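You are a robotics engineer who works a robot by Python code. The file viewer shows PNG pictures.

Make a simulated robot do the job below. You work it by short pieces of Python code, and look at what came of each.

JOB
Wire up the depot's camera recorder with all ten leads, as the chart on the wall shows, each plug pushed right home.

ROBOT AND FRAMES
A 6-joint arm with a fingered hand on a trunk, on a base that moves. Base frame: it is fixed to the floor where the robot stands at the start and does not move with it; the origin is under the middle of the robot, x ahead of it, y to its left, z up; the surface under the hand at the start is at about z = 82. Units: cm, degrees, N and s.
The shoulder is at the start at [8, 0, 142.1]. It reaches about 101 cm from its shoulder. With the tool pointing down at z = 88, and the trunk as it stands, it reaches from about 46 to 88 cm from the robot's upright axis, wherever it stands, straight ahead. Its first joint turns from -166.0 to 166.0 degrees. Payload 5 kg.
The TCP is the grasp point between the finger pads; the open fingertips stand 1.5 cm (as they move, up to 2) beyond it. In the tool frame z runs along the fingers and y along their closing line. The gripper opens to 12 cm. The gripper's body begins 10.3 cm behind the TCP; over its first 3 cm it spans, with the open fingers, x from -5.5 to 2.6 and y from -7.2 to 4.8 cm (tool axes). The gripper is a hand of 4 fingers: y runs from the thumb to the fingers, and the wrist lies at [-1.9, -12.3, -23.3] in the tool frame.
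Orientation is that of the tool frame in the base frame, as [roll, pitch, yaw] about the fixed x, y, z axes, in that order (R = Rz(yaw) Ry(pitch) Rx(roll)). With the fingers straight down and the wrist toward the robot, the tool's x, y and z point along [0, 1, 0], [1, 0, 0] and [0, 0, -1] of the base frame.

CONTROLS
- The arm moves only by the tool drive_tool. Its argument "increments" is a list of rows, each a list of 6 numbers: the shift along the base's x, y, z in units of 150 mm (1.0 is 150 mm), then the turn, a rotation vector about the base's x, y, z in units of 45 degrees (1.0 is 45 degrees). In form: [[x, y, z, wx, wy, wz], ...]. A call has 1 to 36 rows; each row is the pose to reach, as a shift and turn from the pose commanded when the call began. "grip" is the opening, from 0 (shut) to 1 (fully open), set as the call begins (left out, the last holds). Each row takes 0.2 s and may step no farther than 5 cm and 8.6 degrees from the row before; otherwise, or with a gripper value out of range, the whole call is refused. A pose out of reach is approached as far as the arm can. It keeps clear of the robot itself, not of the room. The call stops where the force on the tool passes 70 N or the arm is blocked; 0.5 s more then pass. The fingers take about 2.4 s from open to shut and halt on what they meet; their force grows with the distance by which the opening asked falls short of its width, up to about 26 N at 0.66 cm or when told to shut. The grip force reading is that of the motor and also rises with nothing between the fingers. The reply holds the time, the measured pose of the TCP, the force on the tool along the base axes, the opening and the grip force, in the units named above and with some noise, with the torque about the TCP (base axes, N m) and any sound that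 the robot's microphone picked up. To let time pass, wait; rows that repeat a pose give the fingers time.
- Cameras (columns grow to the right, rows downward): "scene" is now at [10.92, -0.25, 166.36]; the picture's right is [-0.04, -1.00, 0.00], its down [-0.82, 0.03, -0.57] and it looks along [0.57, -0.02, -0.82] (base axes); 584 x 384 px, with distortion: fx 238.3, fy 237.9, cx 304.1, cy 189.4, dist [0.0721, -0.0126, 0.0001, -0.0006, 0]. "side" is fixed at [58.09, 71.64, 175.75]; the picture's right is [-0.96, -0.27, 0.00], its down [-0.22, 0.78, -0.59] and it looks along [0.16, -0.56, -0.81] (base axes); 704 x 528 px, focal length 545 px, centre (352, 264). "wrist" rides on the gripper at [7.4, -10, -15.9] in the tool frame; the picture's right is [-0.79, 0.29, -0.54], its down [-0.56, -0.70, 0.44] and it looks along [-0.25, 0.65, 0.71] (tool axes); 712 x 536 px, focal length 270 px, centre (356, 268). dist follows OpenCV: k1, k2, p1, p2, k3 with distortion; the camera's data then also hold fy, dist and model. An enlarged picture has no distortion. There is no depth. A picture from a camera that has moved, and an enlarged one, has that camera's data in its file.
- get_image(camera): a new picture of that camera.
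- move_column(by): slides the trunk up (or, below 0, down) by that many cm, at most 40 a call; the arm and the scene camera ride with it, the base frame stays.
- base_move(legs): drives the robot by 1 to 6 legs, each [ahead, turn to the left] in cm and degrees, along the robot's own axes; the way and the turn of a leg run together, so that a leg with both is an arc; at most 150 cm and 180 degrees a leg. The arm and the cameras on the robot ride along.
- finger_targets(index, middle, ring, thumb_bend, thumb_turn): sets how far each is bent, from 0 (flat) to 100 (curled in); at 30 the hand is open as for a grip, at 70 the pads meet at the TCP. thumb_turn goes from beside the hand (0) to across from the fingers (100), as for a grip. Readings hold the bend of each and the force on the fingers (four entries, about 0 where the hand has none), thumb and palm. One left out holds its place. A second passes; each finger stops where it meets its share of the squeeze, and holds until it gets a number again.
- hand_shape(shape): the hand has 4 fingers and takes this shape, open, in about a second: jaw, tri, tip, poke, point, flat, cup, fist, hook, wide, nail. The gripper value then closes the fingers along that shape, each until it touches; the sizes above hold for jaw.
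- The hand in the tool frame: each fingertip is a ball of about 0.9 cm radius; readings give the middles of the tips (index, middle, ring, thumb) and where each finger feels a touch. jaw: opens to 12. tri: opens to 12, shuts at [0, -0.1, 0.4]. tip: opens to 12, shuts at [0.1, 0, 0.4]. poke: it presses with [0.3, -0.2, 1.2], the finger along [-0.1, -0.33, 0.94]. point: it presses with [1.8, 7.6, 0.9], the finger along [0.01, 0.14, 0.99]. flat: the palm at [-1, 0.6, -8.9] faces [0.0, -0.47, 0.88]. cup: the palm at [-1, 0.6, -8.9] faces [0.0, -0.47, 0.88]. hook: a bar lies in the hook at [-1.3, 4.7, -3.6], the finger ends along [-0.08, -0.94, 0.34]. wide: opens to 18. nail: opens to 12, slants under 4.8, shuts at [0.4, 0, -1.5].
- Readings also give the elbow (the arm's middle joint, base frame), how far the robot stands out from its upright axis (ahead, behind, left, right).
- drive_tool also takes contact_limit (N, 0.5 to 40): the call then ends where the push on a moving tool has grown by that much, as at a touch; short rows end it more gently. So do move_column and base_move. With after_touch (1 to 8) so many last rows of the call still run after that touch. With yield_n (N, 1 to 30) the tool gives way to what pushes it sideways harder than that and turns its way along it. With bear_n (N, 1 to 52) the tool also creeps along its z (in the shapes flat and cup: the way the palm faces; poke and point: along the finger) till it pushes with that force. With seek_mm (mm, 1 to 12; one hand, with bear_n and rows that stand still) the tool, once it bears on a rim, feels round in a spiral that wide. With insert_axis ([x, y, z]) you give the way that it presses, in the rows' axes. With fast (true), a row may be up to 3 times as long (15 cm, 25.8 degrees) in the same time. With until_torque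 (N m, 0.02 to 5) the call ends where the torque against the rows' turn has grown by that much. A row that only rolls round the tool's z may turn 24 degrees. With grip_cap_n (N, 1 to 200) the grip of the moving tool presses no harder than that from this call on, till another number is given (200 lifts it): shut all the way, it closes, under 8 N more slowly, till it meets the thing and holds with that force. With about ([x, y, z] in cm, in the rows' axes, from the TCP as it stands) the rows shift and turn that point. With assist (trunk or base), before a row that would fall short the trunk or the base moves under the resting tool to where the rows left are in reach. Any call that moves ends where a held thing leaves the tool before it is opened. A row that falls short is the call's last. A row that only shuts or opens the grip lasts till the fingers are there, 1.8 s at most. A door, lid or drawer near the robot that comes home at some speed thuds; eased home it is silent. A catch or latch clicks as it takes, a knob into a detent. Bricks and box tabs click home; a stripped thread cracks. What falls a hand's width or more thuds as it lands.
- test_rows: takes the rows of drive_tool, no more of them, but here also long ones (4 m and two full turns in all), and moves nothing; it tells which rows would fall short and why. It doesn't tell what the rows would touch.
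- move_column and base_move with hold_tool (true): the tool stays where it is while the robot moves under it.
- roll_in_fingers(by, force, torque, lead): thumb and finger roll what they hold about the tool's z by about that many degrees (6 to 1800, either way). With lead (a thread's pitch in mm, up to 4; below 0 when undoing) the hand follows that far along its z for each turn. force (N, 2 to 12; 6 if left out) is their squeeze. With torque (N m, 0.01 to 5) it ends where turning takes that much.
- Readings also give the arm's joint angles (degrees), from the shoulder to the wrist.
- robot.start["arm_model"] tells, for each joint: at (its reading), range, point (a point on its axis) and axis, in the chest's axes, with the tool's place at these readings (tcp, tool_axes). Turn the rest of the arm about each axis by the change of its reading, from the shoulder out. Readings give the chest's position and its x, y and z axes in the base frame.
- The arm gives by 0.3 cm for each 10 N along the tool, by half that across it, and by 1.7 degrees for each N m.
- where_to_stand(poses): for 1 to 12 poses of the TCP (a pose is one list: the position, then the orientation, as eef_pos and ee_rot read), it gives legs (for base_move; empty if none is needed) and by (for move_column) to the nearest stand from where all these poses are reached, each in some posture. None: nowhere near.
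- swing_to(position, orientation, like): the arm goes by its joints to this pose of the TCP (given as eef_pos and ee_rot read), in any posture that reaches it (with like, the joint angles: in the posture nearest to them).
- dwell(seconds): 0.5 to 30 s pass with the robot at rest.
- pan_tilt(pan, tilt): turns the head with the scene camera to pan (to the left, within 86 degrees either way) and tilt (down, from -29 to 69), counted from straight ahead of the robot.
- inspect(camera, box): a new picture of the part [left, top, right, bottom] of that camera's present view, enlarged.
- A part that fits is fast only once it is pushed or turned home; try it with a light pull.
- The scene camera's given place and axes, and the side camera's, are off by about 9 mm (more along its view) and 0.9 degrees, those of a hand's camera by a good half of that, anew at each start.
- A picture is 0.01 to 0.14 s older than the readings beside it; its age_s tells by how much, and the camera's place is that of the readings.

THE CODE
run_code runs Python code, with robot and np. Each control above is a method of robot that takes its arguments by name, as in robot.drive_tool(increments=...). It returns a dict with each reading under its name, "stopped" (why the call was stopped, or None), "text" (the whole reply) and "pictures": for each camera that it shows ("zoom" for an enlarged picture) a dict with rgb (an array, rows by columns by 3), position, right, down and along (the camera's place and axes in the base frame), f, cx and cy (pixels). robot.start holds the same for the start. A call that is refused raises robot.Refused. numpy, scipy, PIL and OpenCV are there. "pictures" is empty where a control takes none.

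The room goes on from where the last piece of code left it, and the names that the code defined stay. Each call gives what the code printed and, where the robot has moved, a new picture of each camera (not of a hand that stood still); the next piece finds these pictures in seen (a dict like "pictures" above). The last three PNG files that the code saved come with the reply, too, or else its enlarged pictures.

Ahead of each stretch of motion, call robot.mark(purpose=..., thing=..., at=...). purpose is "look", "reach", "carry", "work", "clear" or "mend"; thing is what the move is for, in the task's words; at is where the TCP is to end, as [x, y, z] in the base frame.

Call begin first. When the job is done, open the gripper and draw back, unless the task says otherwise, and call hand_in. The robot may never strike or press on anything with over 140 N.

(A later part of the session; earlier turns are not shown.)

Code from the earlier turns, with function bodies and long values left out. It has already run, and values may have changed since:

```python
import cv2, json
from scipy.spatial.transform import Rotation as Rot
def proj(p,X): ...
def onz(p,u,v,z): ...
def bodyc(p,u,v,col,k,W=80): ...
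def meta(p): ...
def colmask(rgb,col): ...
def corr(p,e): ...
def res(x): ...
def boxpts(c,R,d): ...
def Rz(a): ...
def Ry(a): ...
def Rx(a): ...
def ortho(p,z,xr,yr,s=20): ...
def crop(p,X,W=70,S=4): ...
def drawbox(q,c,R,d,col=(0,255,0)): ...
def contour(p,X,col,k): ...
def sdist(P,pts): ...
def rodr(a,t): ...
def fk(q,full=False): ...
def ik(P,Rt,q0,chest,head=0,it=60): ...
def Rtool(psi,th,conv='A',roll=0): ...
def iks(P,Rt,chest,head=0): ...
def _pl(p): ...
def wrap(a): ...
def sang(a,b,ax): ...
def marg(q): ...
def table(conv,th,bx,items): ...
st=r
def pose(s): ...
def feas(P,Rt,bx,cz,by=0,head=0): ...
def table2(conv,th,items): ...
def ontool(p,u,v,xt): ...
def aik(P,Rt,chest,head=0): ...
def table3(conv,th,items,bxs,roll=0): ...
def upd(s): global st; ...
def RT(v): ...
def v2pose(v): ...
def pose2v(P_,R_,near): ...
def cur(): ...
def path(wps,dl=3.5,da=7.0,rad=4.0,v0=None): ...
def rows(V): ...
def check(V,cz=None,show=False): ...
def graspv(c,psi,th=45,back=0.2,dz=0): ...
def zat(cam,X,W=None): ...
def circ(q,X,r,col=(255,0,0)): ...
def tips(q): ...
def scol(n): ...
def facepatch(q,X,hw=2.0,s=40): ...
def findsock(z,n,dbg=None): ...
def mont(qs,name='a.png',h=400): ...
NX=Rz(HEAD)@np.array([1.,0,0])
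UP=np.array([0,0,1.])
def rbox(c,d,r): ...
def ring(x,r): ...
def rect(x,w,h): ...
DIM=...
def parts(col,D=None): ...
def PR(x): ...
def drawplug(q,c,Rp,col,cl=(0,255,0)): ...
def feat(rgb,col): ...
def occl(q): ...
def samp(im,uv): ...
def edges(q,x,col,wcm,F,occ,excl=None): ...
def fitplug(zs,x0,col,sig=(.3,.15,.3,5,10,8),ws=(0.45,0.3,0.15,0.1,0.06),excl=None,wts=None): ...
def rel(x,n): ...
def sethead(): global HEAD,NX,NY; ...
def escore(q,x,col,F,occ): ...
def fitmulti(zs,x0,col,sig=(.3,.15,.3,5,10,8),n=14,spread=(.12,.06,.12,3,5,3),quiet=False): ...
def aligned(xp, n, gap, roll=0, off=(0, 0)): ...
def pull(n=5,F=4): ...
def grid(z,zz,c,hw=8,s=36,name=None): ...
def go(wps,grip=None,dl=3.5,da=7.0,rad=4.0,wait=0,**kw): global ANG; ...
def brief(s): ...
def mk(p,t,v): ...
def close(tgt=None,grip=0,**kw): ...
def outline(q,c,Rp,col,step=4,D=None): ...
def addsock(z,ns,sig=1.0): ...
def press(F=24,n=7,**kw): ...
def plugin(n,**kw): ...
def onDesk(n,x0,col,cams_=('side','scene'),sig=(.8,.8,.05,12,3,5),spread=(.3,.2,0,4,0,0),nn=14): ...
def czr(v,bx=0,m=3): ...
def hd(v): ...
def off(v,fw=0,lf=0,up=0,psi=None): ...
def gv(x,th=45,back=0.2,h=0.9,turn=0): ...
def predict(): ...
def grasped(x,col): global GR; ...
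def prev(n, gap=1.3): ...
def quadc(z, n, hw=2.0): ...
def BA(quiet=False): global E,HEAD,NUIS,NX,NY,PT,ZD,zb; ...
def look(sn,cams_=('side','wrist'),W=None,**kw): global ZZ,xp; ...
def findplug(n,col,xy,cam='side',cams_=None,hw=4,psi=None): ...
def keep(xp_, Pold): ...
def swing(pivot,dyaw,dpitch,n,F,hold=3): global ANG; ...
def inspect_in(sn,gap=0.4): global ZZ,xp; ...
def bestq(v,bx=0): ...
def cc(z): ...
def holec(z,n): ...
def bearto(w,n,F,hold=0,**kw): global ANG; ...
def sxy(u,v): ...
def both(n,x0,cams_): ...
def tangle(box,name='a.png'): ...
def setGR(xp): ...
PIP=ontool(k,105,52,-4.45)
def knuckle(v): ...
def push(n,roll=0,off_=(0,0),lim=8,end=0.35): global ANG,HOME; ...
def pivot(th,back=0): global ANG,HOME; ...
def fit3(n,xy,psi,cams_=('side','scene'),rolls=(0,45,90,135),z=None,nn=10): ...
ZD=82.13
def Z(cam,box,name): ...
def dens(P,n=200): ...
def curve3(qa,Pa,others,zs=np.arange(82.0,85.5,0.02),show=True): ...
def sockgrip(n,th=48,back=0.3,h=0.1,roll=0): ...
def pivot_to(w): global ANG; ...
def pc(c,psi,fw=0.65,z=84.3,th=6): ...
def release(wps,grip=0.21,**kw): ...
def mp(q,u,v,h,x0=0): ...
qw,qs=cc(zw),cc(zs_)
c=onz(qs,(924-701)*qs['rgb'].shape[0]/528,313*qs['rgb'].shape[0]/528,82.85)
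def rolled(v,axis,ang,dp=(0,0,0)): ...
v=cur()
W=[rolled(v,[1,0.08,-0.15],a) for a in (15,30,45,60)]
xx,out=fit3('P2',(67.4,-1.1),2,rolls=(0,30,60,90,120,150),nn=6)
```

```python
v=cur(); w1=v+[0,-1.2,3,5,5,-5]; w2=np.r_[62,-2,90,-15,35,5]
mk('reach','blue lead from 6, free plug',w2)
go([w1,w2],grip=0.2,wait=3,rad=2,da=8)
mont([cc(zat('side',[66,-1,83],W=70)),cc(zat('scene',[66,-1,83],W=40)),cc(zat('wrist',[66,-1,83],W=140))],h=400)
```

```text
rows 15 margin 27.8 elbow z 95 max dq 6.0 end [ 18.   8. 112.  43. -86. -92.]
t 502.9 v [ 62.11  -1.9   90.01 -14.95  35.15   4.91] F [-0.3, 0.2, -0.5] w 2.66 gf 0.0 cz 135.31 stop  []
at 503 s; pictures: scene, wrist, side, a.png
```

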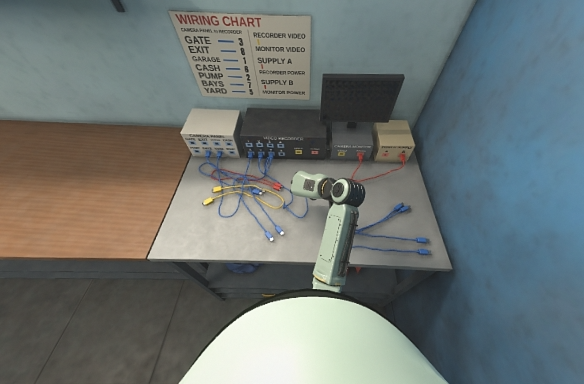

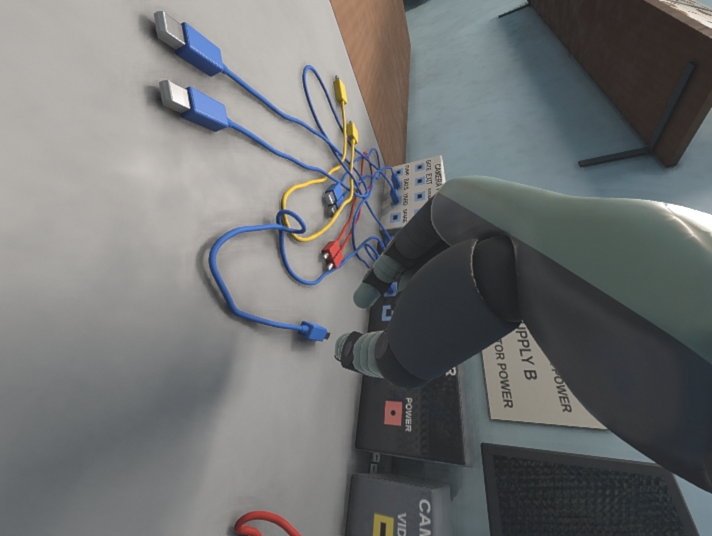

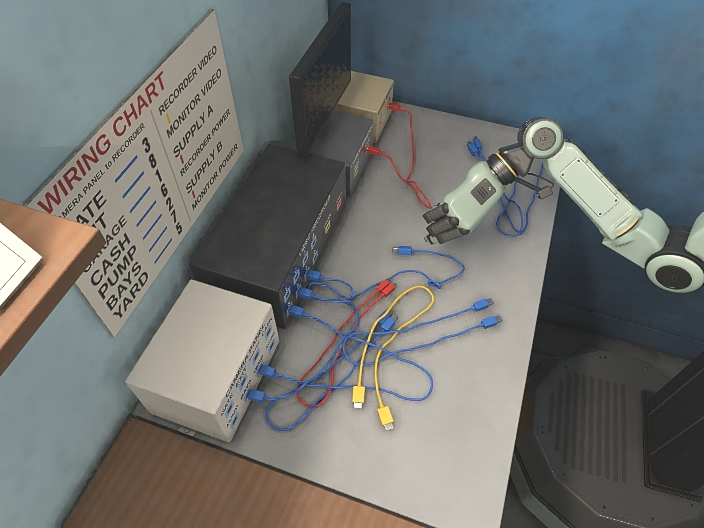

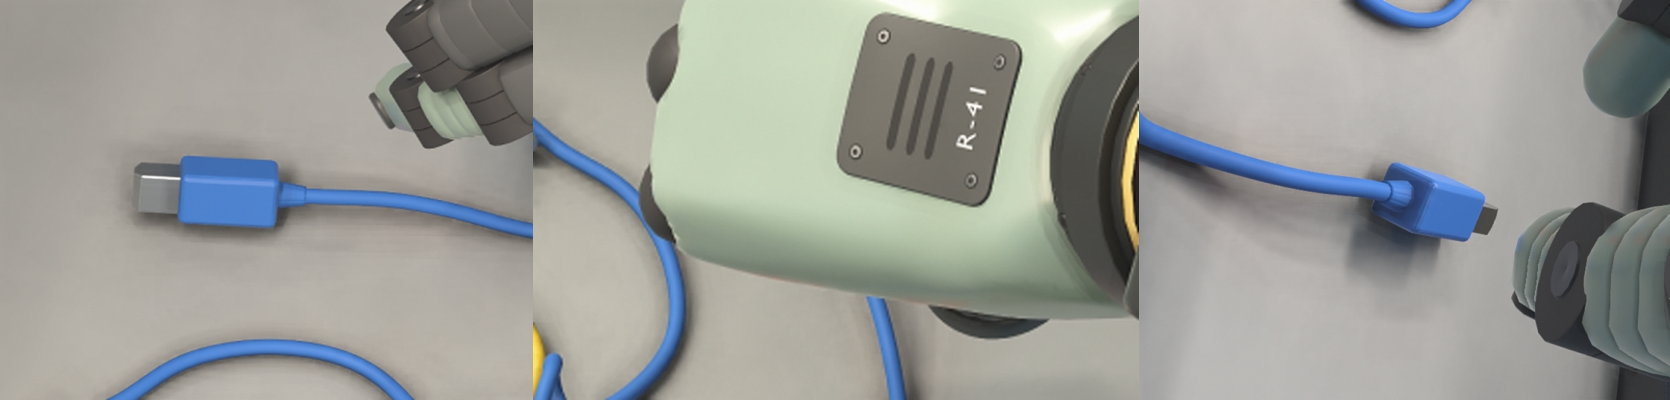

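```python
zs2=[zat('side',[67,-0.8,83]),zat('wrist',[67,-0.8,83])]
xp2,out=fitmulti(zs2,np.r_[67.1,-0.9,83.1,5,-5,116],'b',sig=(.5,.5,.2,10,8,10),spread=(.2,.2,.1,4,4,5),n=16); mont(out,h=400)
print(czr(np.r_[67,-1,83.1,5,48,0]),czr(sockgrip('CASH')),PIP)
```

```text
plug [67.09 -0.77 83.19  7.87 -4.83 96.95] sd [0.01 0.01 0.01 0.27 0.39 0.89] [163, 85] scores [220, 220, 219, 219, 219]
(126, 156) (120, 150) [-4.45   1.629 -3.734]
at 503 s; pictures: a.png
```

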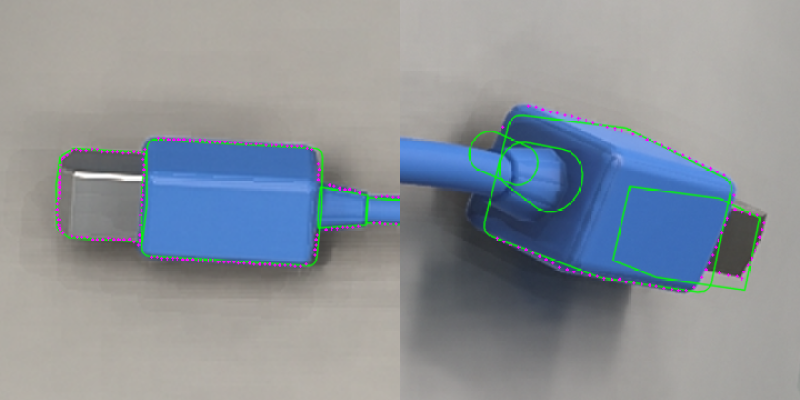

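```python
def wire(q,x,col='b',cl=(0,255,0)):
    c,Rp=PR(x); D=DIM[col]
    for (x0,x1,w,h) in ((-1.4,1.4,D['W']/2-0.04,D['H']/2-0.04),(1.4,1.4+D['nl'],D['nw']/2-0.02,D['nh']/2-0.02)):
        V=np.array([[a,b*w,e*h] for a in (x0,x1) for b,e in ((1,1),(1,-1),(-1,-1),(-1,1))]); uv=proj(q,c+V@Rp.T)
        for i,j in ((0,1),(1,2),(2,3),(3,0),(4,5),(5,6),(6,7),(7,4),(0,4),(1,5),(2,6),(3,7)):
            cv2.line(q['rgb'],tuple(np.round(uv[i]).astype(int)),tuple(np.round(uv[j]).astype(int)),cl,1)
oo=[]
for ro in (105,116,127):
    x=xp2.copy(); x[5]=ro
    for z in zs2:
        q=cc(z); ppc=q['f']/np.linalg.norm(x[:3]-q['position']); W=(3.0 if z['cam']=='side' else 1.9)*ppc
        k=crop(q,x[:3]+0.4*NX*(z['cam']=='side'),W,180/W); wire(k,x); oo.append(k)
mont(oo[0::2],h=400); mont(oo[1::2],name='b.png',h=400)
```

```text
at 503 s; pictures: a.png, b.png
```

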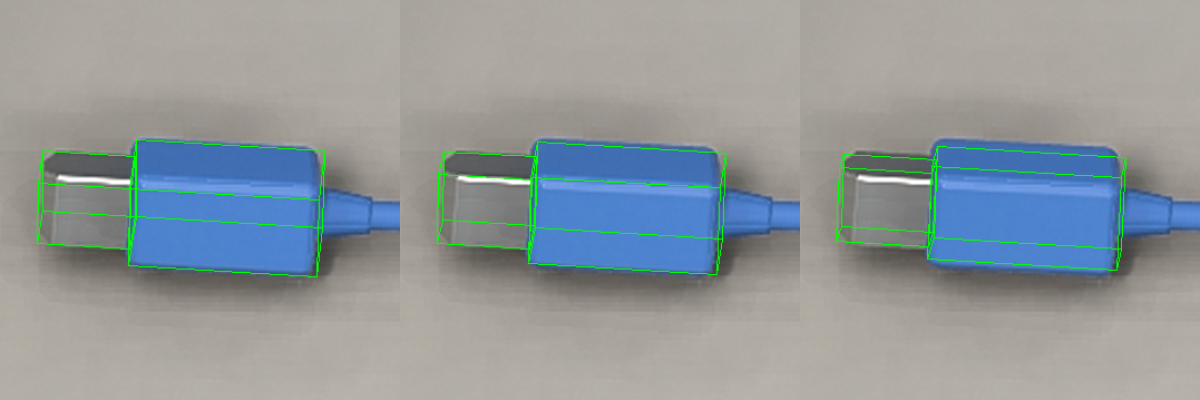

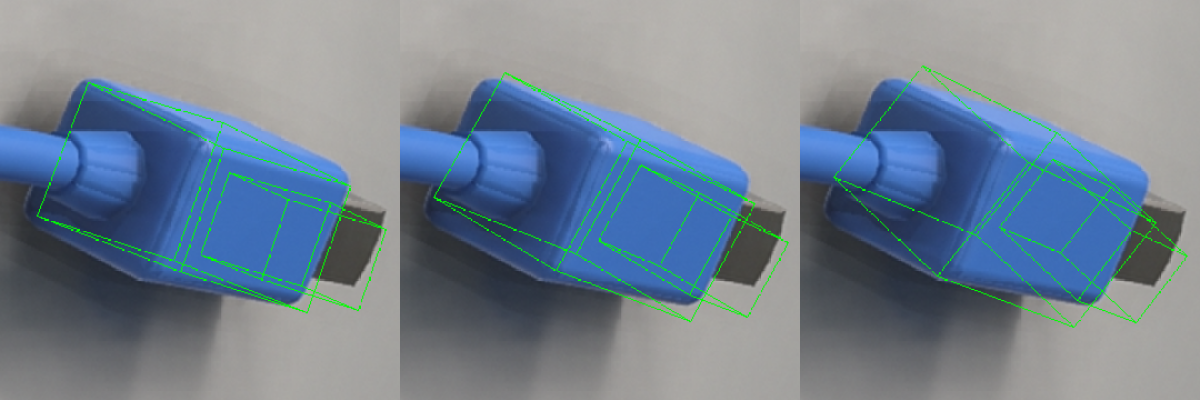

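```python
b=np.r_[np.array([67.1,-0.75])-0.45*Rz(12)[:2,0],0,12,48,0]
def tp(lf,z): w=off(b,lf=lf); w[2]=z+0.08; return w
mk('reach','blue lead from 6, free plug',tp(-1.75,83.85))
go([tp(0.1,86.0),tp(0.05,84.3)],grip=0.21,rad=1.0)
go([tp(-0.9,84.15),tp(-1.75,83.85)],dl=0.5,rad=0.4,contact_limit=3)
mont([cc(zat('side',[67,-1.7,83],W=60)),cc(zat('wrist',[67,-1.7,83],W=120))],h=480)
```

```text
rows 7 margin 27.1 elbow z 96 max dq 8.0 end [  20.   15.   90.   56.  -87. -132.]
t 504.6 v [66.55 -0.84 84.43 11.9  47.9  -0.  ] F [0.0, -0.9, -0.6] w 2.66 gf 0.0 cz 135.31 stop  []
rows 6 margin 27.2 elbow z 97 max dq 1.0 end [  21.   16.   87.   56.  -88. -134.]
t 506.4 v [67.02 -2.42 84.05 11.9  47.9   0.27] F [1.2, -0.2, 0.5] w 2.65 gf 0.1 cz 135.31 stop stopped in row 6: the force on the tool changed by as much as was asked; the commanded pose now lies on the ro []
at 506 s; pictures: scene, wrist, side, a.png
```

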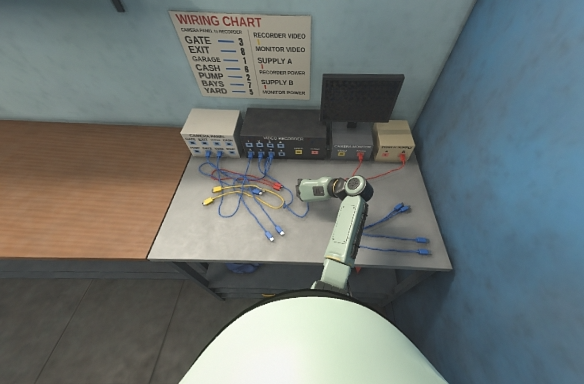

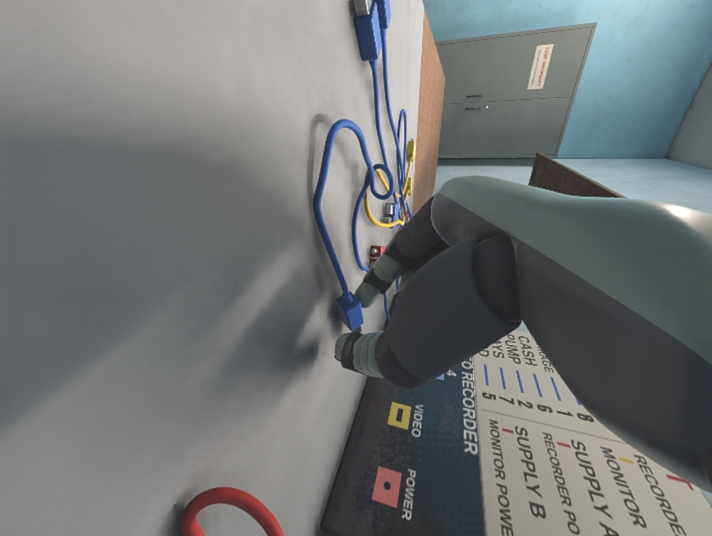

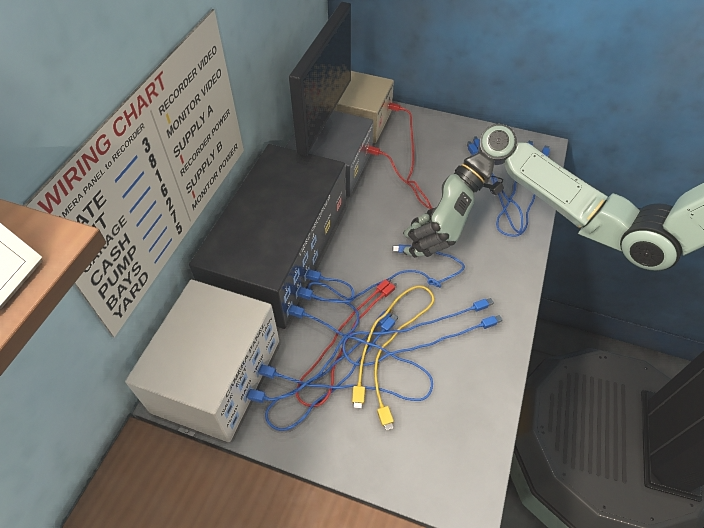

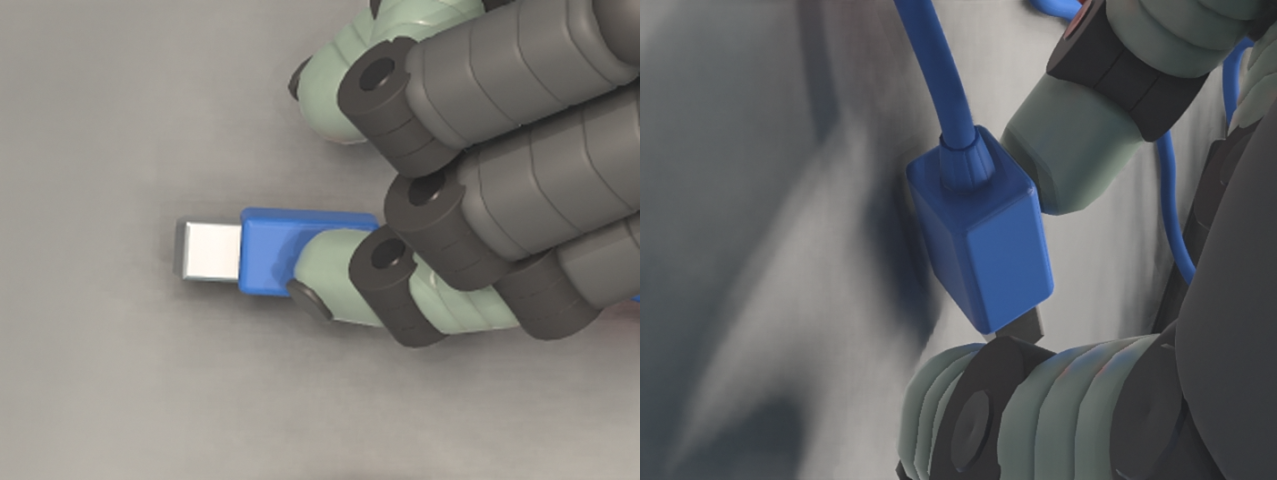

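```python
zs2=[zat('side',[67,-1.2,83]),zat('wrist',[67,-1.2,83])]
xq,out=fitmulti(zs2,np.r_[67.15,-1.1,83.1,12,-3,138],'b',sig=(.5,.5,.2,10,8,6),spread=(.2,.2,.1,4,4,3),n=12)
for k in out: wire(k,xq,cl=(255,255,0))
mont(out,h=400)
P_,R_=pose(st); T=np.array(st['fingertips']); A=Rz(xq[3]).T
print('index',A@(P_+R_@T[0]-xq[:3]),'thumb',A@(P_+R_@T[3]-xq[:3]),st['finger forces'])
```

```text
plug [ 67.17  -1.26  83.16  12.33   0.19 127.8 ] sd [0.01 0.01 0.01 0.43 0.41 1.05] [77, 59] scores [137, 137, 137, 115, 111]
index [-0.34   1.115  0.783] thumb [-0.518 -3.425  0.945] [1.5, 0.0, 0.0, 0.0, 0.0, 0.0]
at 506 s; pictures: a.png
```

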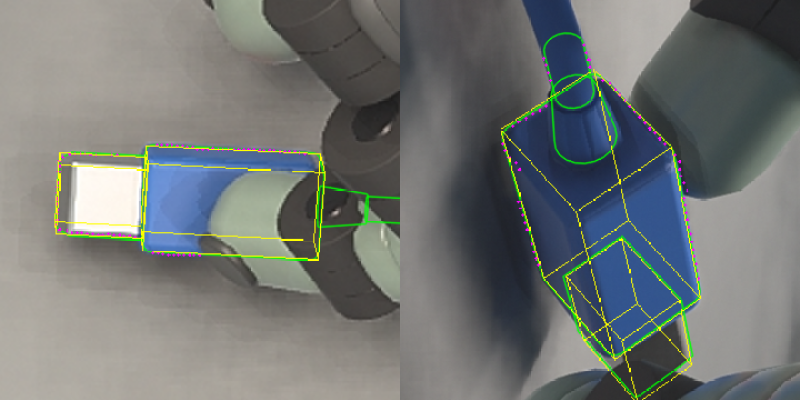

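```python
v=cur()
go([off(v,lf=-0.63,up=0.2),off(v,lf=-1.3,up=0.22)],dl=0.4,rad=0.3,contact_limit=4)
zs2=[zat('side',[67.3,-2,83]),zat('wrist',[67.3,-2,83])]
xq2,out=fitmulti(zs2,np.r_[67.35,-2.0,82.85,12,-1,178],'b',sig=(.5,.5,.2,10,8,15),spread=(.2,.2,.1,4,4,8),n=12)
for k in out: wire(k,xq2,cl=(255,255,0))
mont(out,h=400)
P_,R_=pose(st); T=np.array(st['fingertips']); A=Rz(xq2[3]).T
print('index',A@(P_+R_@T[0]-xq2[:3]),'thumb',A@(P_+R_@T[3]-xq2[:3]),st['finger forces'])
```

```text
rows 6 margin 26.2 elbow z 97 max dq 0.0 end [  23.   17.   86.   56.  -89. -135.]
t 508.1 v [67.3  -3.67 84.17 11.9  47.9   0.27] F [1.2, 1.0, 2.8] w 2.94 gf 0.1 cz 135.31 stop  []
plug [ 67.35  -2.15  82.67  11.58  -0.06 182.71] sd [0.01 0.01 0.01 0.36 0.34 1.31] [83, 76] scores [159, 158, 157, 157, 157]
index [-0.48   0.659  1.501] thumb [-0.453 -3.802  1.558] [2.2, 0.0, 0.0, 0.0, 0.1, 0.0]
at 508 s; pictures: scene, wrist, side, a.png
```

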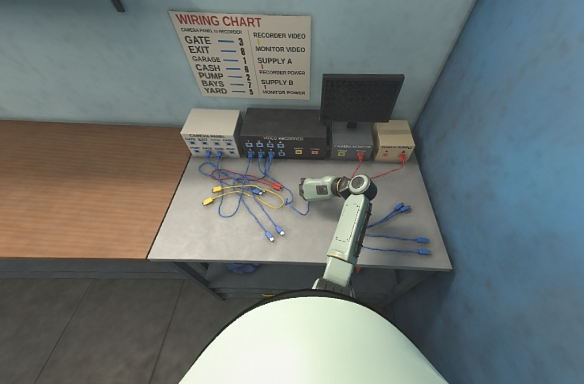

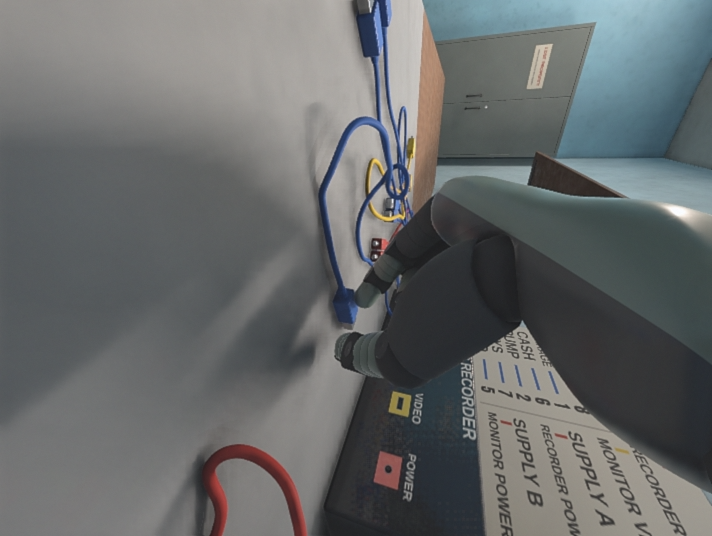

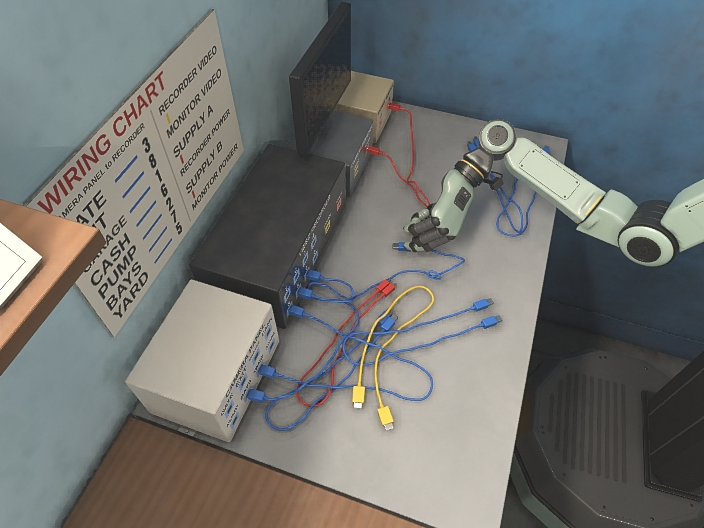

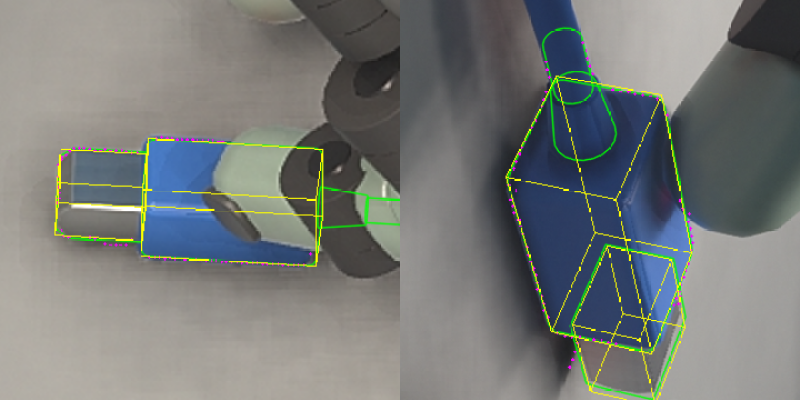

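```python
v=cur()
W=[off(v,lf=0.05,up=0.2),off(v,lf=0.62,up=0.12),off(v,lf=1.0,up=-0.25),off(v,lf=1.18,up=-0.7),off(v,lf=1.2,up=-1.07)]
mk('reach','blue lead from 6, free plug',W[-1])
go(W,dl=0.5,rad=0.2,contact_limit=5)
zs2=[zat('side',[67.3,-2,83]),zat('wrist',[67.3,-2,83])]
xq3,out=fitmulti(zs2,np.r_[67.35,-2.15,82.78,11.6,0,180],'b',sig=(.5,.5,.2,10,8,15),spread=(.2,.2,.1,4,4,8),n=12)
for k in out: wire(k,xq3,cl=(255,255,0))
mont(out,h=400)
P_,R_=pose(st); T=np.array(st['fingertips']); A=Rz(xq3[3]).T
print('index',A@(P_+R_@T[0]-xq3[:3]),'thumb',A@(P_+R_@T[3]-xq3[:3]),st['finger forces'])
```

```text
rows 7 margin 26.2 elbow z 97 max dq 0.0 end [  21.   16.   86.   56.  -87. -135.]
t 510.0 v [67.17 -2.67 83.74 12.3  48.3   0.27] F [-0.6, -0.2, 0.1] w 2.77 gf 0.1 cz 135.31 stop stopped in row 7: the force on the tool changed by as much as was asked; the commanded pose now lies on the ro []
plug [ 67.29  -1.76  83.07  10.     0.6  195.07] sd [0.01 0.01 0.01 0.38 0.38 1.57] [90, 56] scores [136, 121, 120, 120, 120]
index [-0.372  1.237  0.595] thumb [-0.288 -3.194  0.725] [0.0, 0.0, 0.0, 0.0, 0.0, 0.0]
at 510 s; pictures: scene, wrist, side, a.png
```

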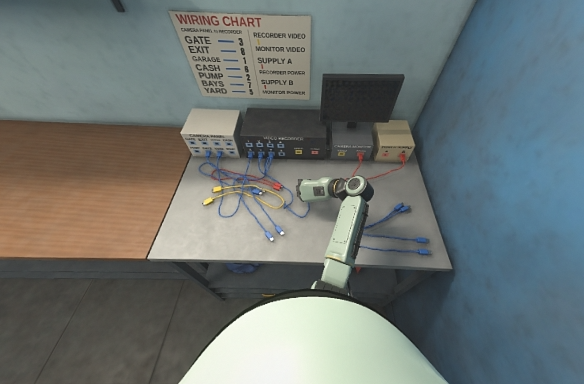

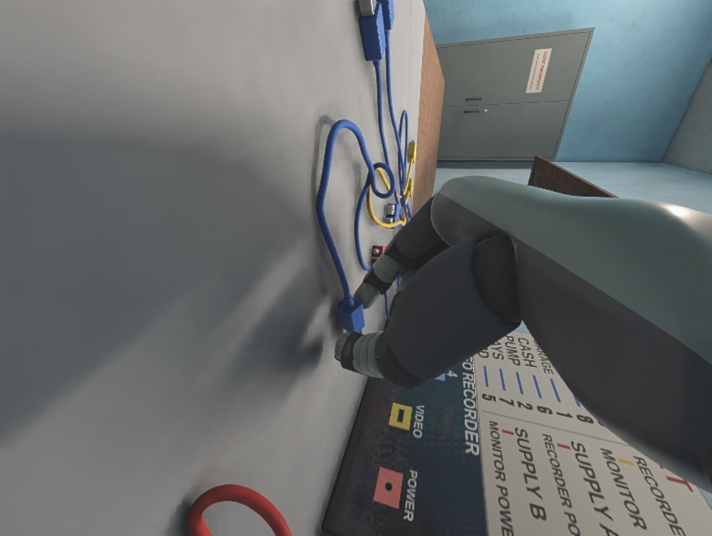

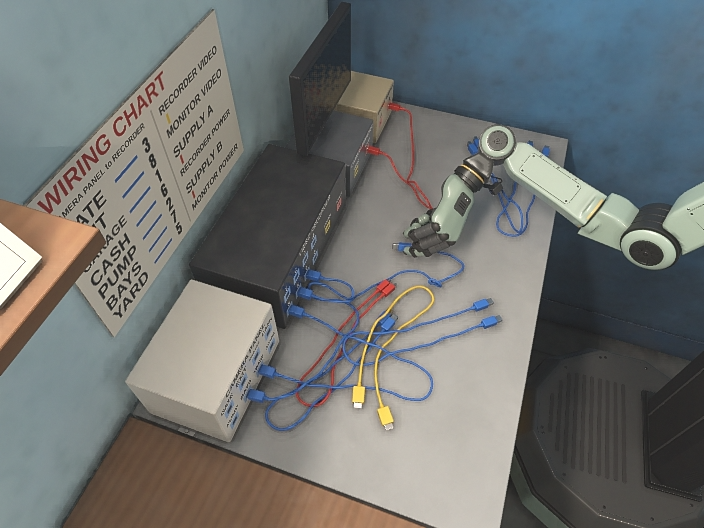

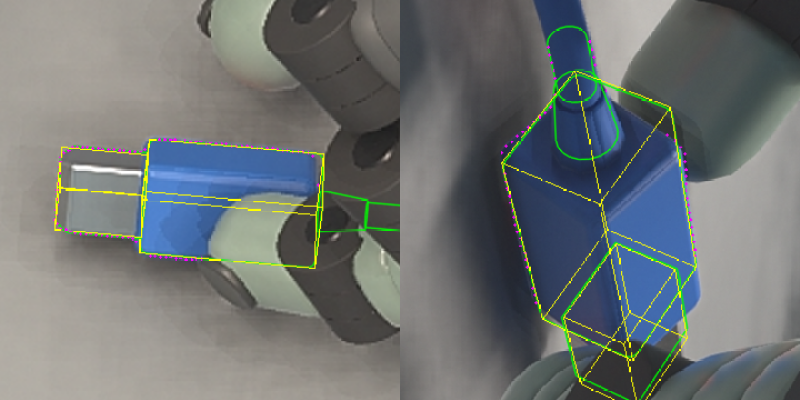

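```python
TH=np.array([0.0,-1.72,0.3])
def thumbat(X,ro,psi=11,th=48,tip=None):
    v=np.r_[0,0,0,psi,th,ro]; P_,R_=v2pose(v); v[:3]=np.array(X)-(P_+R_@(TH if tip is None else tip)); return v
for ro in (-16,16):
    P_,R_=v2pose(np.r_[0,0,0,11,48,ro]); print(ro,R_[:,1].round(2))
ly=Rz(11)[:,1]; lx=Rz(11)[:,0]
X=np.r_[np.array([67.2,-1.3])-0.45*lx[:2],ZD+3.5]
w=thumbat(X,-16); print(w,czr(w))
v=cur(); mk('reach','blue lead from 6, free plug',w)
go([v+[0,0.2,1.6,0,0,-3],w],grip=0.152,rad=0.8,wait=0)
print(st['fingertips'])
zs2=[zat('side',[67.2,-1.3,83]),zat('wrist',[67.2,-1.3,83])]
xq,out=fitmulti(zs2,np.r_[67.2,-1.3,83.1,11,-3,116],'b',sig=(.5,.5,.1,10,8,1.0),spread=(.2,.2,.05,4,4,1),n=12)
for k in out: wire(k,xq,cl=(255,255,0))
mont(out,h=400)
```

```text
-16 [-0.18  0.94 -0.28]
16 [-0.18  0.94  0.28]
[ 66   0  85  11  48 -16] (128, 156)
rows 5 margin 26.7 elbow z 96 max dq 5.0 end [  13.   11.  101.   40.  -85. -131.]
t 511.3 v [ 65.7    0.03  84.99  10.73  47.78 -16.29] F [0.4, 0.3, 0.3] w 1.71 gf 0.0 cz 135.31 stop  []
[[0.11, 1.71, 0.47], [-1.13, -0.32, -5.58], [-3.28, -0.81, -6.44], [0.0, -2.03, 0.39]]
plug [ 67.09  -1.66  83.13   9.57   0.22 116.18] sd [0.01 0.01 0.01 0.26 0.38 0.66] [83, 107] scores [169, 167, 166, 153, 153]
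at 511 s; pictures: scene, wrist, side, a.png
```

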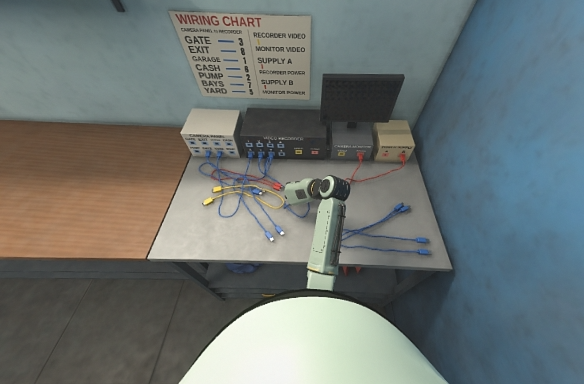

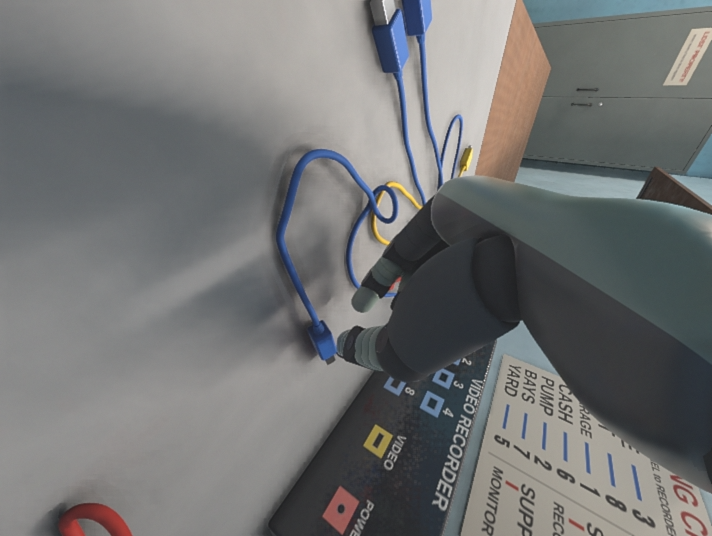

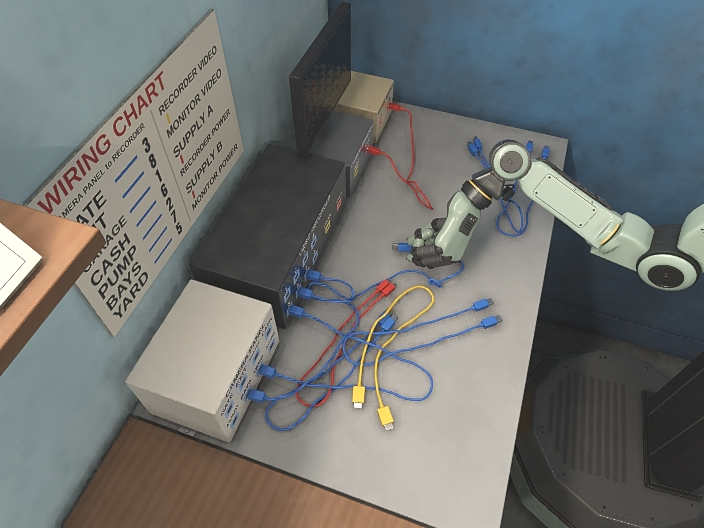

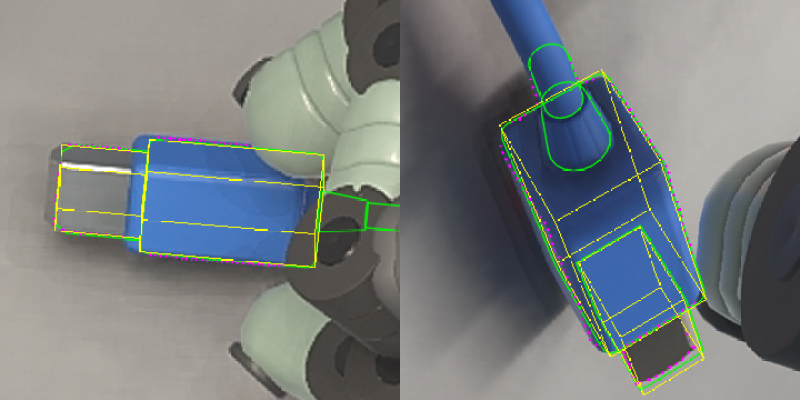

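```python
lx=Rz(10)[:,0]; ly=Rz(10)[:,1]
piv=np.r_[67.3,-1.62,ZD]-0.25*ly-0.45*lx
def tpath(u,z,ro): return thumbat(piv+u*ly+z*UP,ro,psi=10,tip=np.array(st['fingertips'][3]))
upd(robot.drive_tool(increments=rows([tpath(0.3,3.1,-16)]*2),grip=0.126)); ANG=np.array([10,48,-16.]); brief(st); print(st['fingertips'])
W=[tpath(0.2,2.68,-16),tpath(-0.55,2.69,-16),tpath(-1.18,2.46,-16),tpath(-1.75,2.06,-16)]
go(W,dl=0.5,rad=0.25,contact_limit=8)
def tips(x):
    P_,R_=pose(st); T=np.array(st['fingertips']); A=Rz(x[3]).T
    print('index',(A@(P_+R_@T[0]-x[:3])).round(2),'thumb',(A@(P_+R_@T[3]-x[:3])).round(2),st['finger forces'])
zs2=[zat('side',[67.4,-2.5,83]),zat('wrist',[67.4,-2.5,83])]
xq,out=fitmulti(zs2,np.r_[67.45,-2.6,82.8,10,0,178],'b',sig=(.5,.5,.1,10,8,8),spread=(.2,.2,.05,4,4,5),n=12)
for k in out: wire(k,xq,cl=(255,255,0))
mont(out,h=400); tips(xq)
```

```text
t 511.8 v [ 66.34   0.07  84.22  10.37  47.85 -16.19] F [-0.7, -0.3, -0.3] w 1.46 gf 0.0 cz 135.31 stop  []
[[0.2, 1.76, 0.47], [-1.13, -0.32, -5.58], [-3.28, -0.81, -6.44], [-0.02, -1.78, 0.39]]
rows 8 margin 31.8 elbow z 96 max dq 1.0 end [  15.   11.   98.   40.  -83. -134.]
t 513.4 v [ 65.99  -0.51  83.78   9.87  48.79 -16.06] F [0.0, 1.6, 5.3] w 1.59 gf 0.1 cz 135.36 stop stopped in row 6: the force on the tool changed by as much as was asked; the commanded pose now lies on the ro []
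plug [ 67.25  -2.75  82.92  -0.36  -1.35 179.27] sd [0.02 0.06 0.07 1.64 1.73 7.47] [34, 2] scores [20, 19, 18, 18, 17]
index [-1.63  3.86  0.27] thumb [-0.99  0.56  1.62] [0.1, 0.1, 0.0, 0.0, 5.5, 0.0]
at 514 s; pictures: scene, wrist, side, a.png
```

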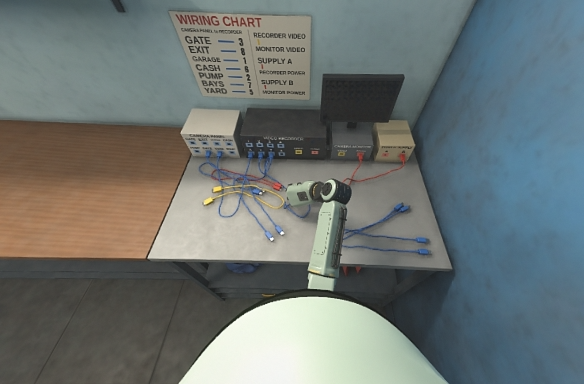

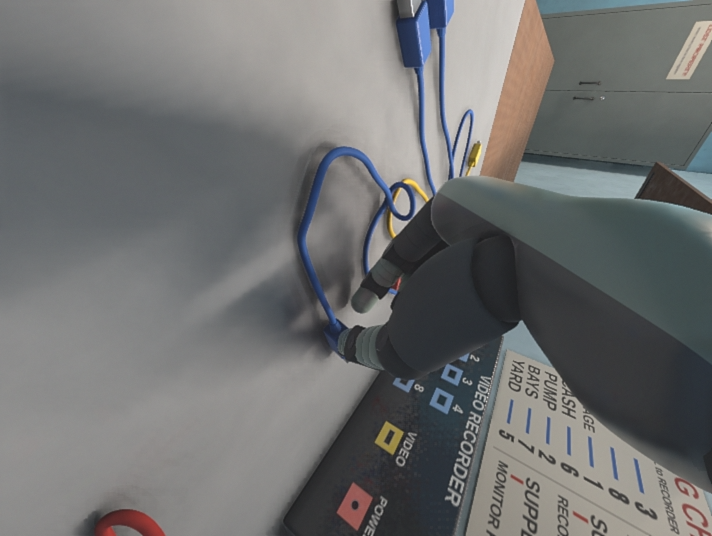

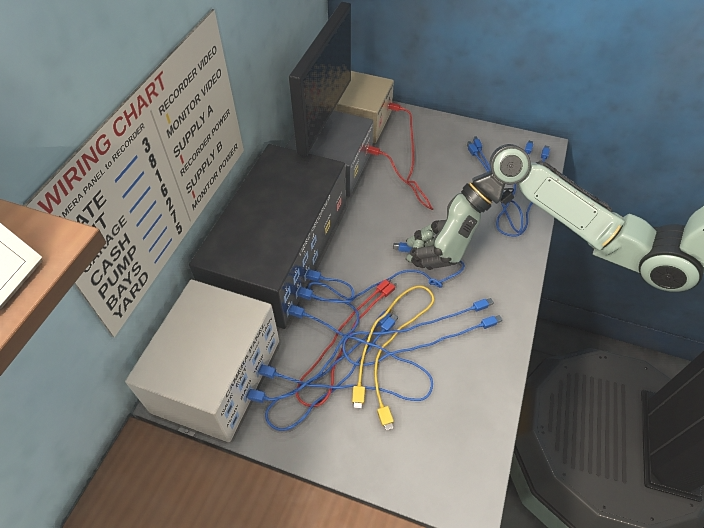

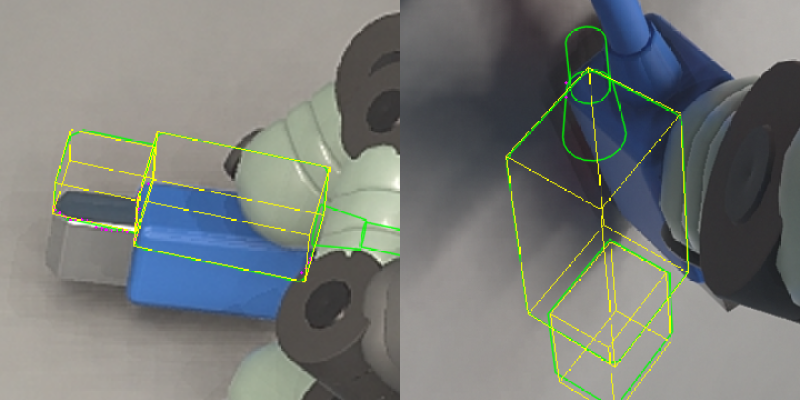

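```python
W=[tpath(-0.4,3.15,-16),tpath(1.3,3.15,-16),tpath(1.9,2.3,-16)]
go(W,dl=1.2,rad=0.5)
zs2=[zat('side',[67.3,-1.6,83]),zat('wrist',[67.3,-1.6,83])]
xq,out=fitmulti(zs2,np.r_[67.3,-1.6,83.1,10,-2,114],'b',sig=(.3,.5,.1,10,8,1.5),spread=(.2,.2,.05,4,4,1),n=12)
for k in out: wire(k,xq,cl=(255,255,0))
mont(out,h=400); tips(xq)
```

```text
rows 4 margin 32.3 elbow z 96 max dq 1.0 end [  11.   10.   99.   39.  -81. -131.]
t 515.3 v [ 65.86   0.59  83.62   9.46  48.1  -16.27] F [-3.5, -3.9, 17.4] w 1.66 gf 0.1 cz 135.34 stop  []
plug [ 67.2   -1.56  83.01  14.44  -2.6  113.79] sd [0.02 0.02 0.02 0.66 0.92 1.53] [17, 20] scores [28, 27, 27, 24, 22]
index [-0.71  3.91  0.09] thumb [-0.81  0.09  1.41] [3.4, 0.0, 0.0, 0.0, 15.9, 0.1]
at 515 s; pictures: scene, wrist, side, a.png
```

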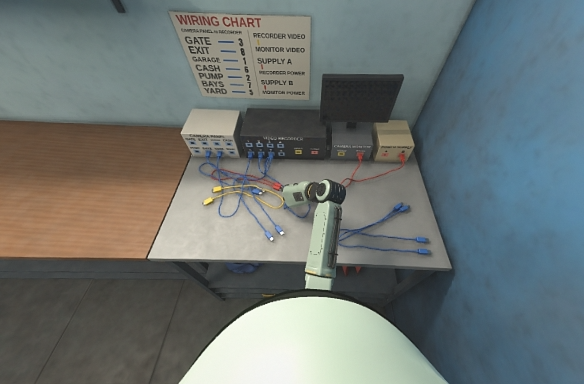

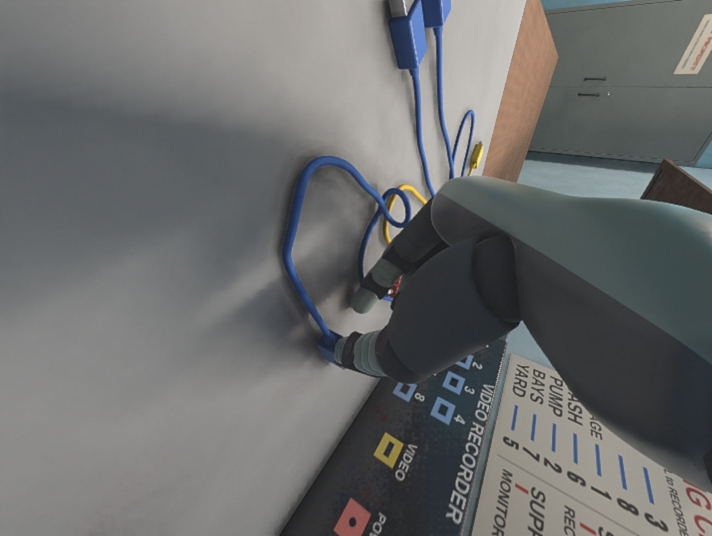

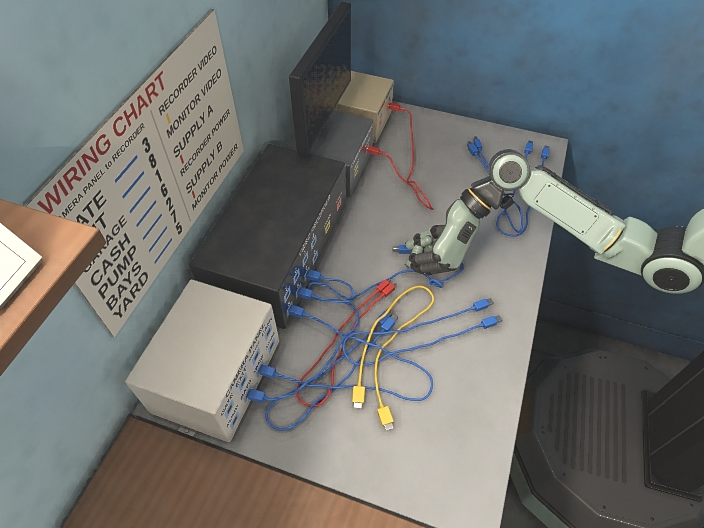

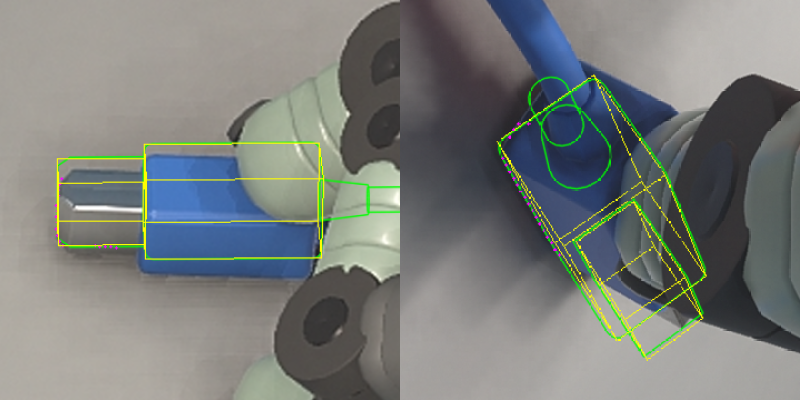

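```python
TH=np.array([-0.02,-1.78,0.39])
def thumbat(X,ro,psi=11,th=48,tip=None):
    v=np.r_[0.,0,0,psi,th,ro]; P_,R_=v2pose(v); v[:3]=np.array(X)-(P_+R_@(TH if tip is None else tip)); return v
def tpath(u,z,ro): return thumbat(piv+u*ly+z*UP,ro,psi=10)
W=[tpath(0.3,3.2,-16),tpath(1.7,3.2,-16),tpath(2.2,2.35,-16)]; print(np.round(W,2))
mk('mend','blue plug lying on its edge',W[-1])
go(W,dl=1.2,rad=0.5,contact_limit=30)
zs2=[zat('side',[67.3,-1.6,83]),zat('wrist',[67.3,-1.6,83])]
xq,out=fitmulti(zs2,np.r_[67.3,-1.6,83.1,10,-2,112],'b',sig=(.3,.5,.1,10,8,2),spread=(.2,.2,.05,4,4,1),n=12)
for k in out: wire(k,xq,cl=(255,255,0))
mont(out,h=400); tips(xq)
```

```text
[[ 66.54   0.    84.74  10.    48.   -16.  ]
 [ 66.3    1.38  84.74  10.    48.   -16.  ]
 [ 66.21   1.88  83.89  10.    48.   -16.  ]]
rows 5 margin 31.9 elbow z 96 max dq 1.0 end [  10.   10.  100.   38.  -81. -129.]
t 517.1 v [ 66.21   2.04  83.64  10.06  47.71 -16.09] F [-3.8, -4.5, 13.2] w 1.61 gf 0.1 cz 135.33 stop  []
plug [ 67.3  -1.6  83.1  10.   -2.  112. ] sd [ 0.31  0.5   0.1  10.    8.    2.  ] [0, 0] scores [0, 0, 0, 0, 0]
index [-0.53  5.27  0.03] thumb [-0.41  2.01  1.25] [0.0, 0.0, 0.1, 0.0, 11.1, 0.1]
at 517 s; pictures: scene, wrist, side, a.png
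```

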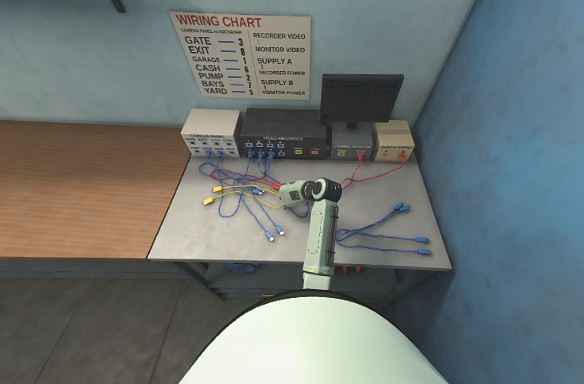

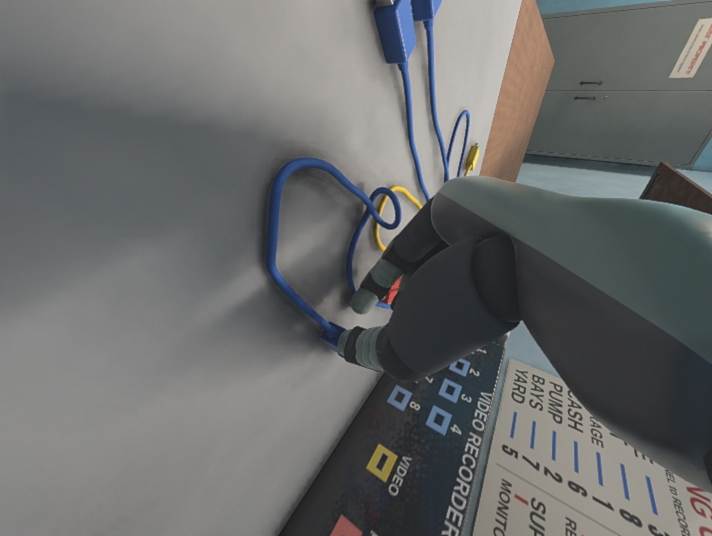

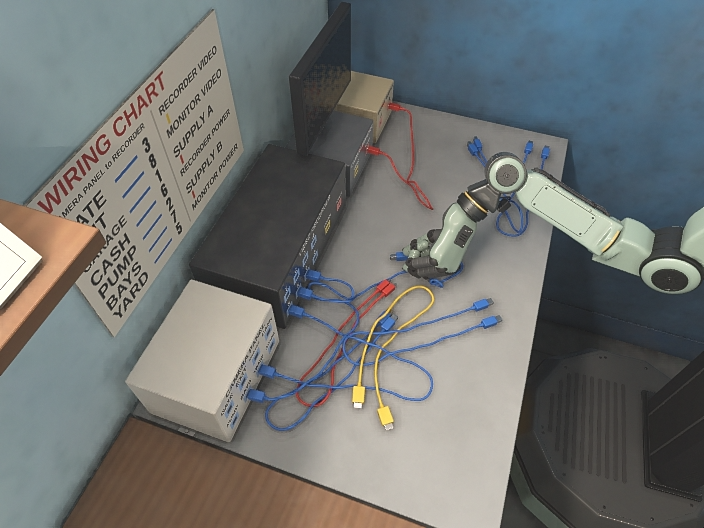

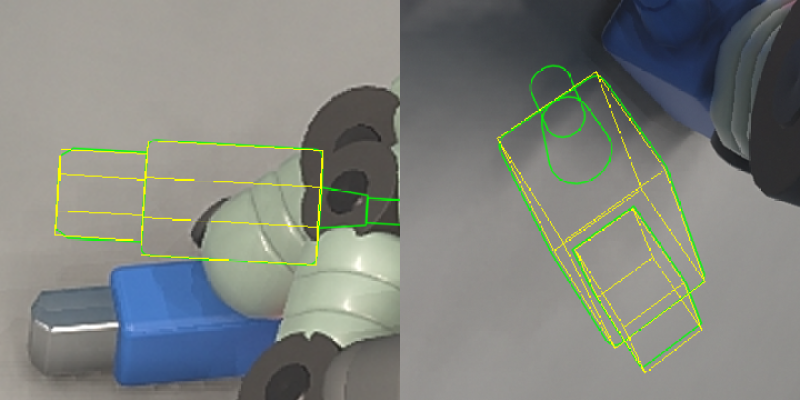

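```python
for th in (48,55,62):
    for ro in (-90,-80,-60,-30):
        w=sockgrip('CASH',th,0.4,0,ro); print(th,ro,czr(w))
g=np.r_[67,0.3,83.1,10,48,0]; w=sockgrip('CASH',50,0.4,0,-90)
V=path([g+[-3,3,8,0,0,-10],np.r_[66,18,98,0,50,-55],w+[-8,0.5,2,0,0,0],w],v0=g)
check(V,show=True)
```

```text
48 -90 None
48 -80 None
48 -60 (106, 130)
48 -30 (110, 147)
55 -90 (106, 111)
55 -80 (106, 122)
55 -60 (106, 137)
55 -30 (116, 149)
62 -90 (106, 124)
62 -80 (108, 131)
62 -60 (113, 141)
62 -30 (120, 150)
unreachable [ 77.656  29.789  92.223  -3.577  50.    -89.253]
at 517 s; pictures: none, as the robot has not moved
```

```python
upd(robot.drive_tool(increments=[[0,0,0.06,0,0,0],[0,0,0.11,0,0,0]])); brief(st)
zs2=[zat('side',[67.4,0.2,83]),zat('wrist',[67.4,0.2,83])]
best=None
for ro in (92,105,118):
    xq,out=fitmulti(zs2,np.r_[67.5,0.2,83.05,14,-2,ro],'b',sig=(.4,.5,.1,10,8,2),spread=(.2,.3,.05,4,4,1),n=10)
    for k in out: wire(k,xq,cl=(255,255,0))
    best=(best or [])+out
mont(best[0::2],h=400); mont(best[1::2],name='b.png',h=400); tips(xq)
```

```text
t 518.0 v [ 66.27   2.21  84.64  10.4   47.44 -15.58] F [0.2, 0.2, 0.3] w 1.44 gf 0.0 cz 135.44 stop  []
plug [ 67.2    0.78  83.11  25.22   0.85 114.93] sd [0.02 0.01 0.01 0.35 0.58 0.93] [75, 62] scores [67, 33, 23, 19, 18]
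plug [ 67.15   0.73  83.04  20.02  -5.39 102.32] sd [0.02 0.01 0.01 0.42 0.69 1.42] [69, 52] scores [114, 44, 34, 32, 17]
plug [ 67.2    0.65  83.    15.97  -2.31 113.37] sd [0.02 0.01 0.02 1.26 2.02 1.64] [22, 46] scores [65, 47, 35, 35, 34]
index [-0.41  3.25  1.14] thumb [-0.8   0.43  2.07] [0.0, 0.1, 0.1, 0.0, 0.0, 0.0]
at 518 s; pictures: scene, wrist, side, a.png, b.png
```

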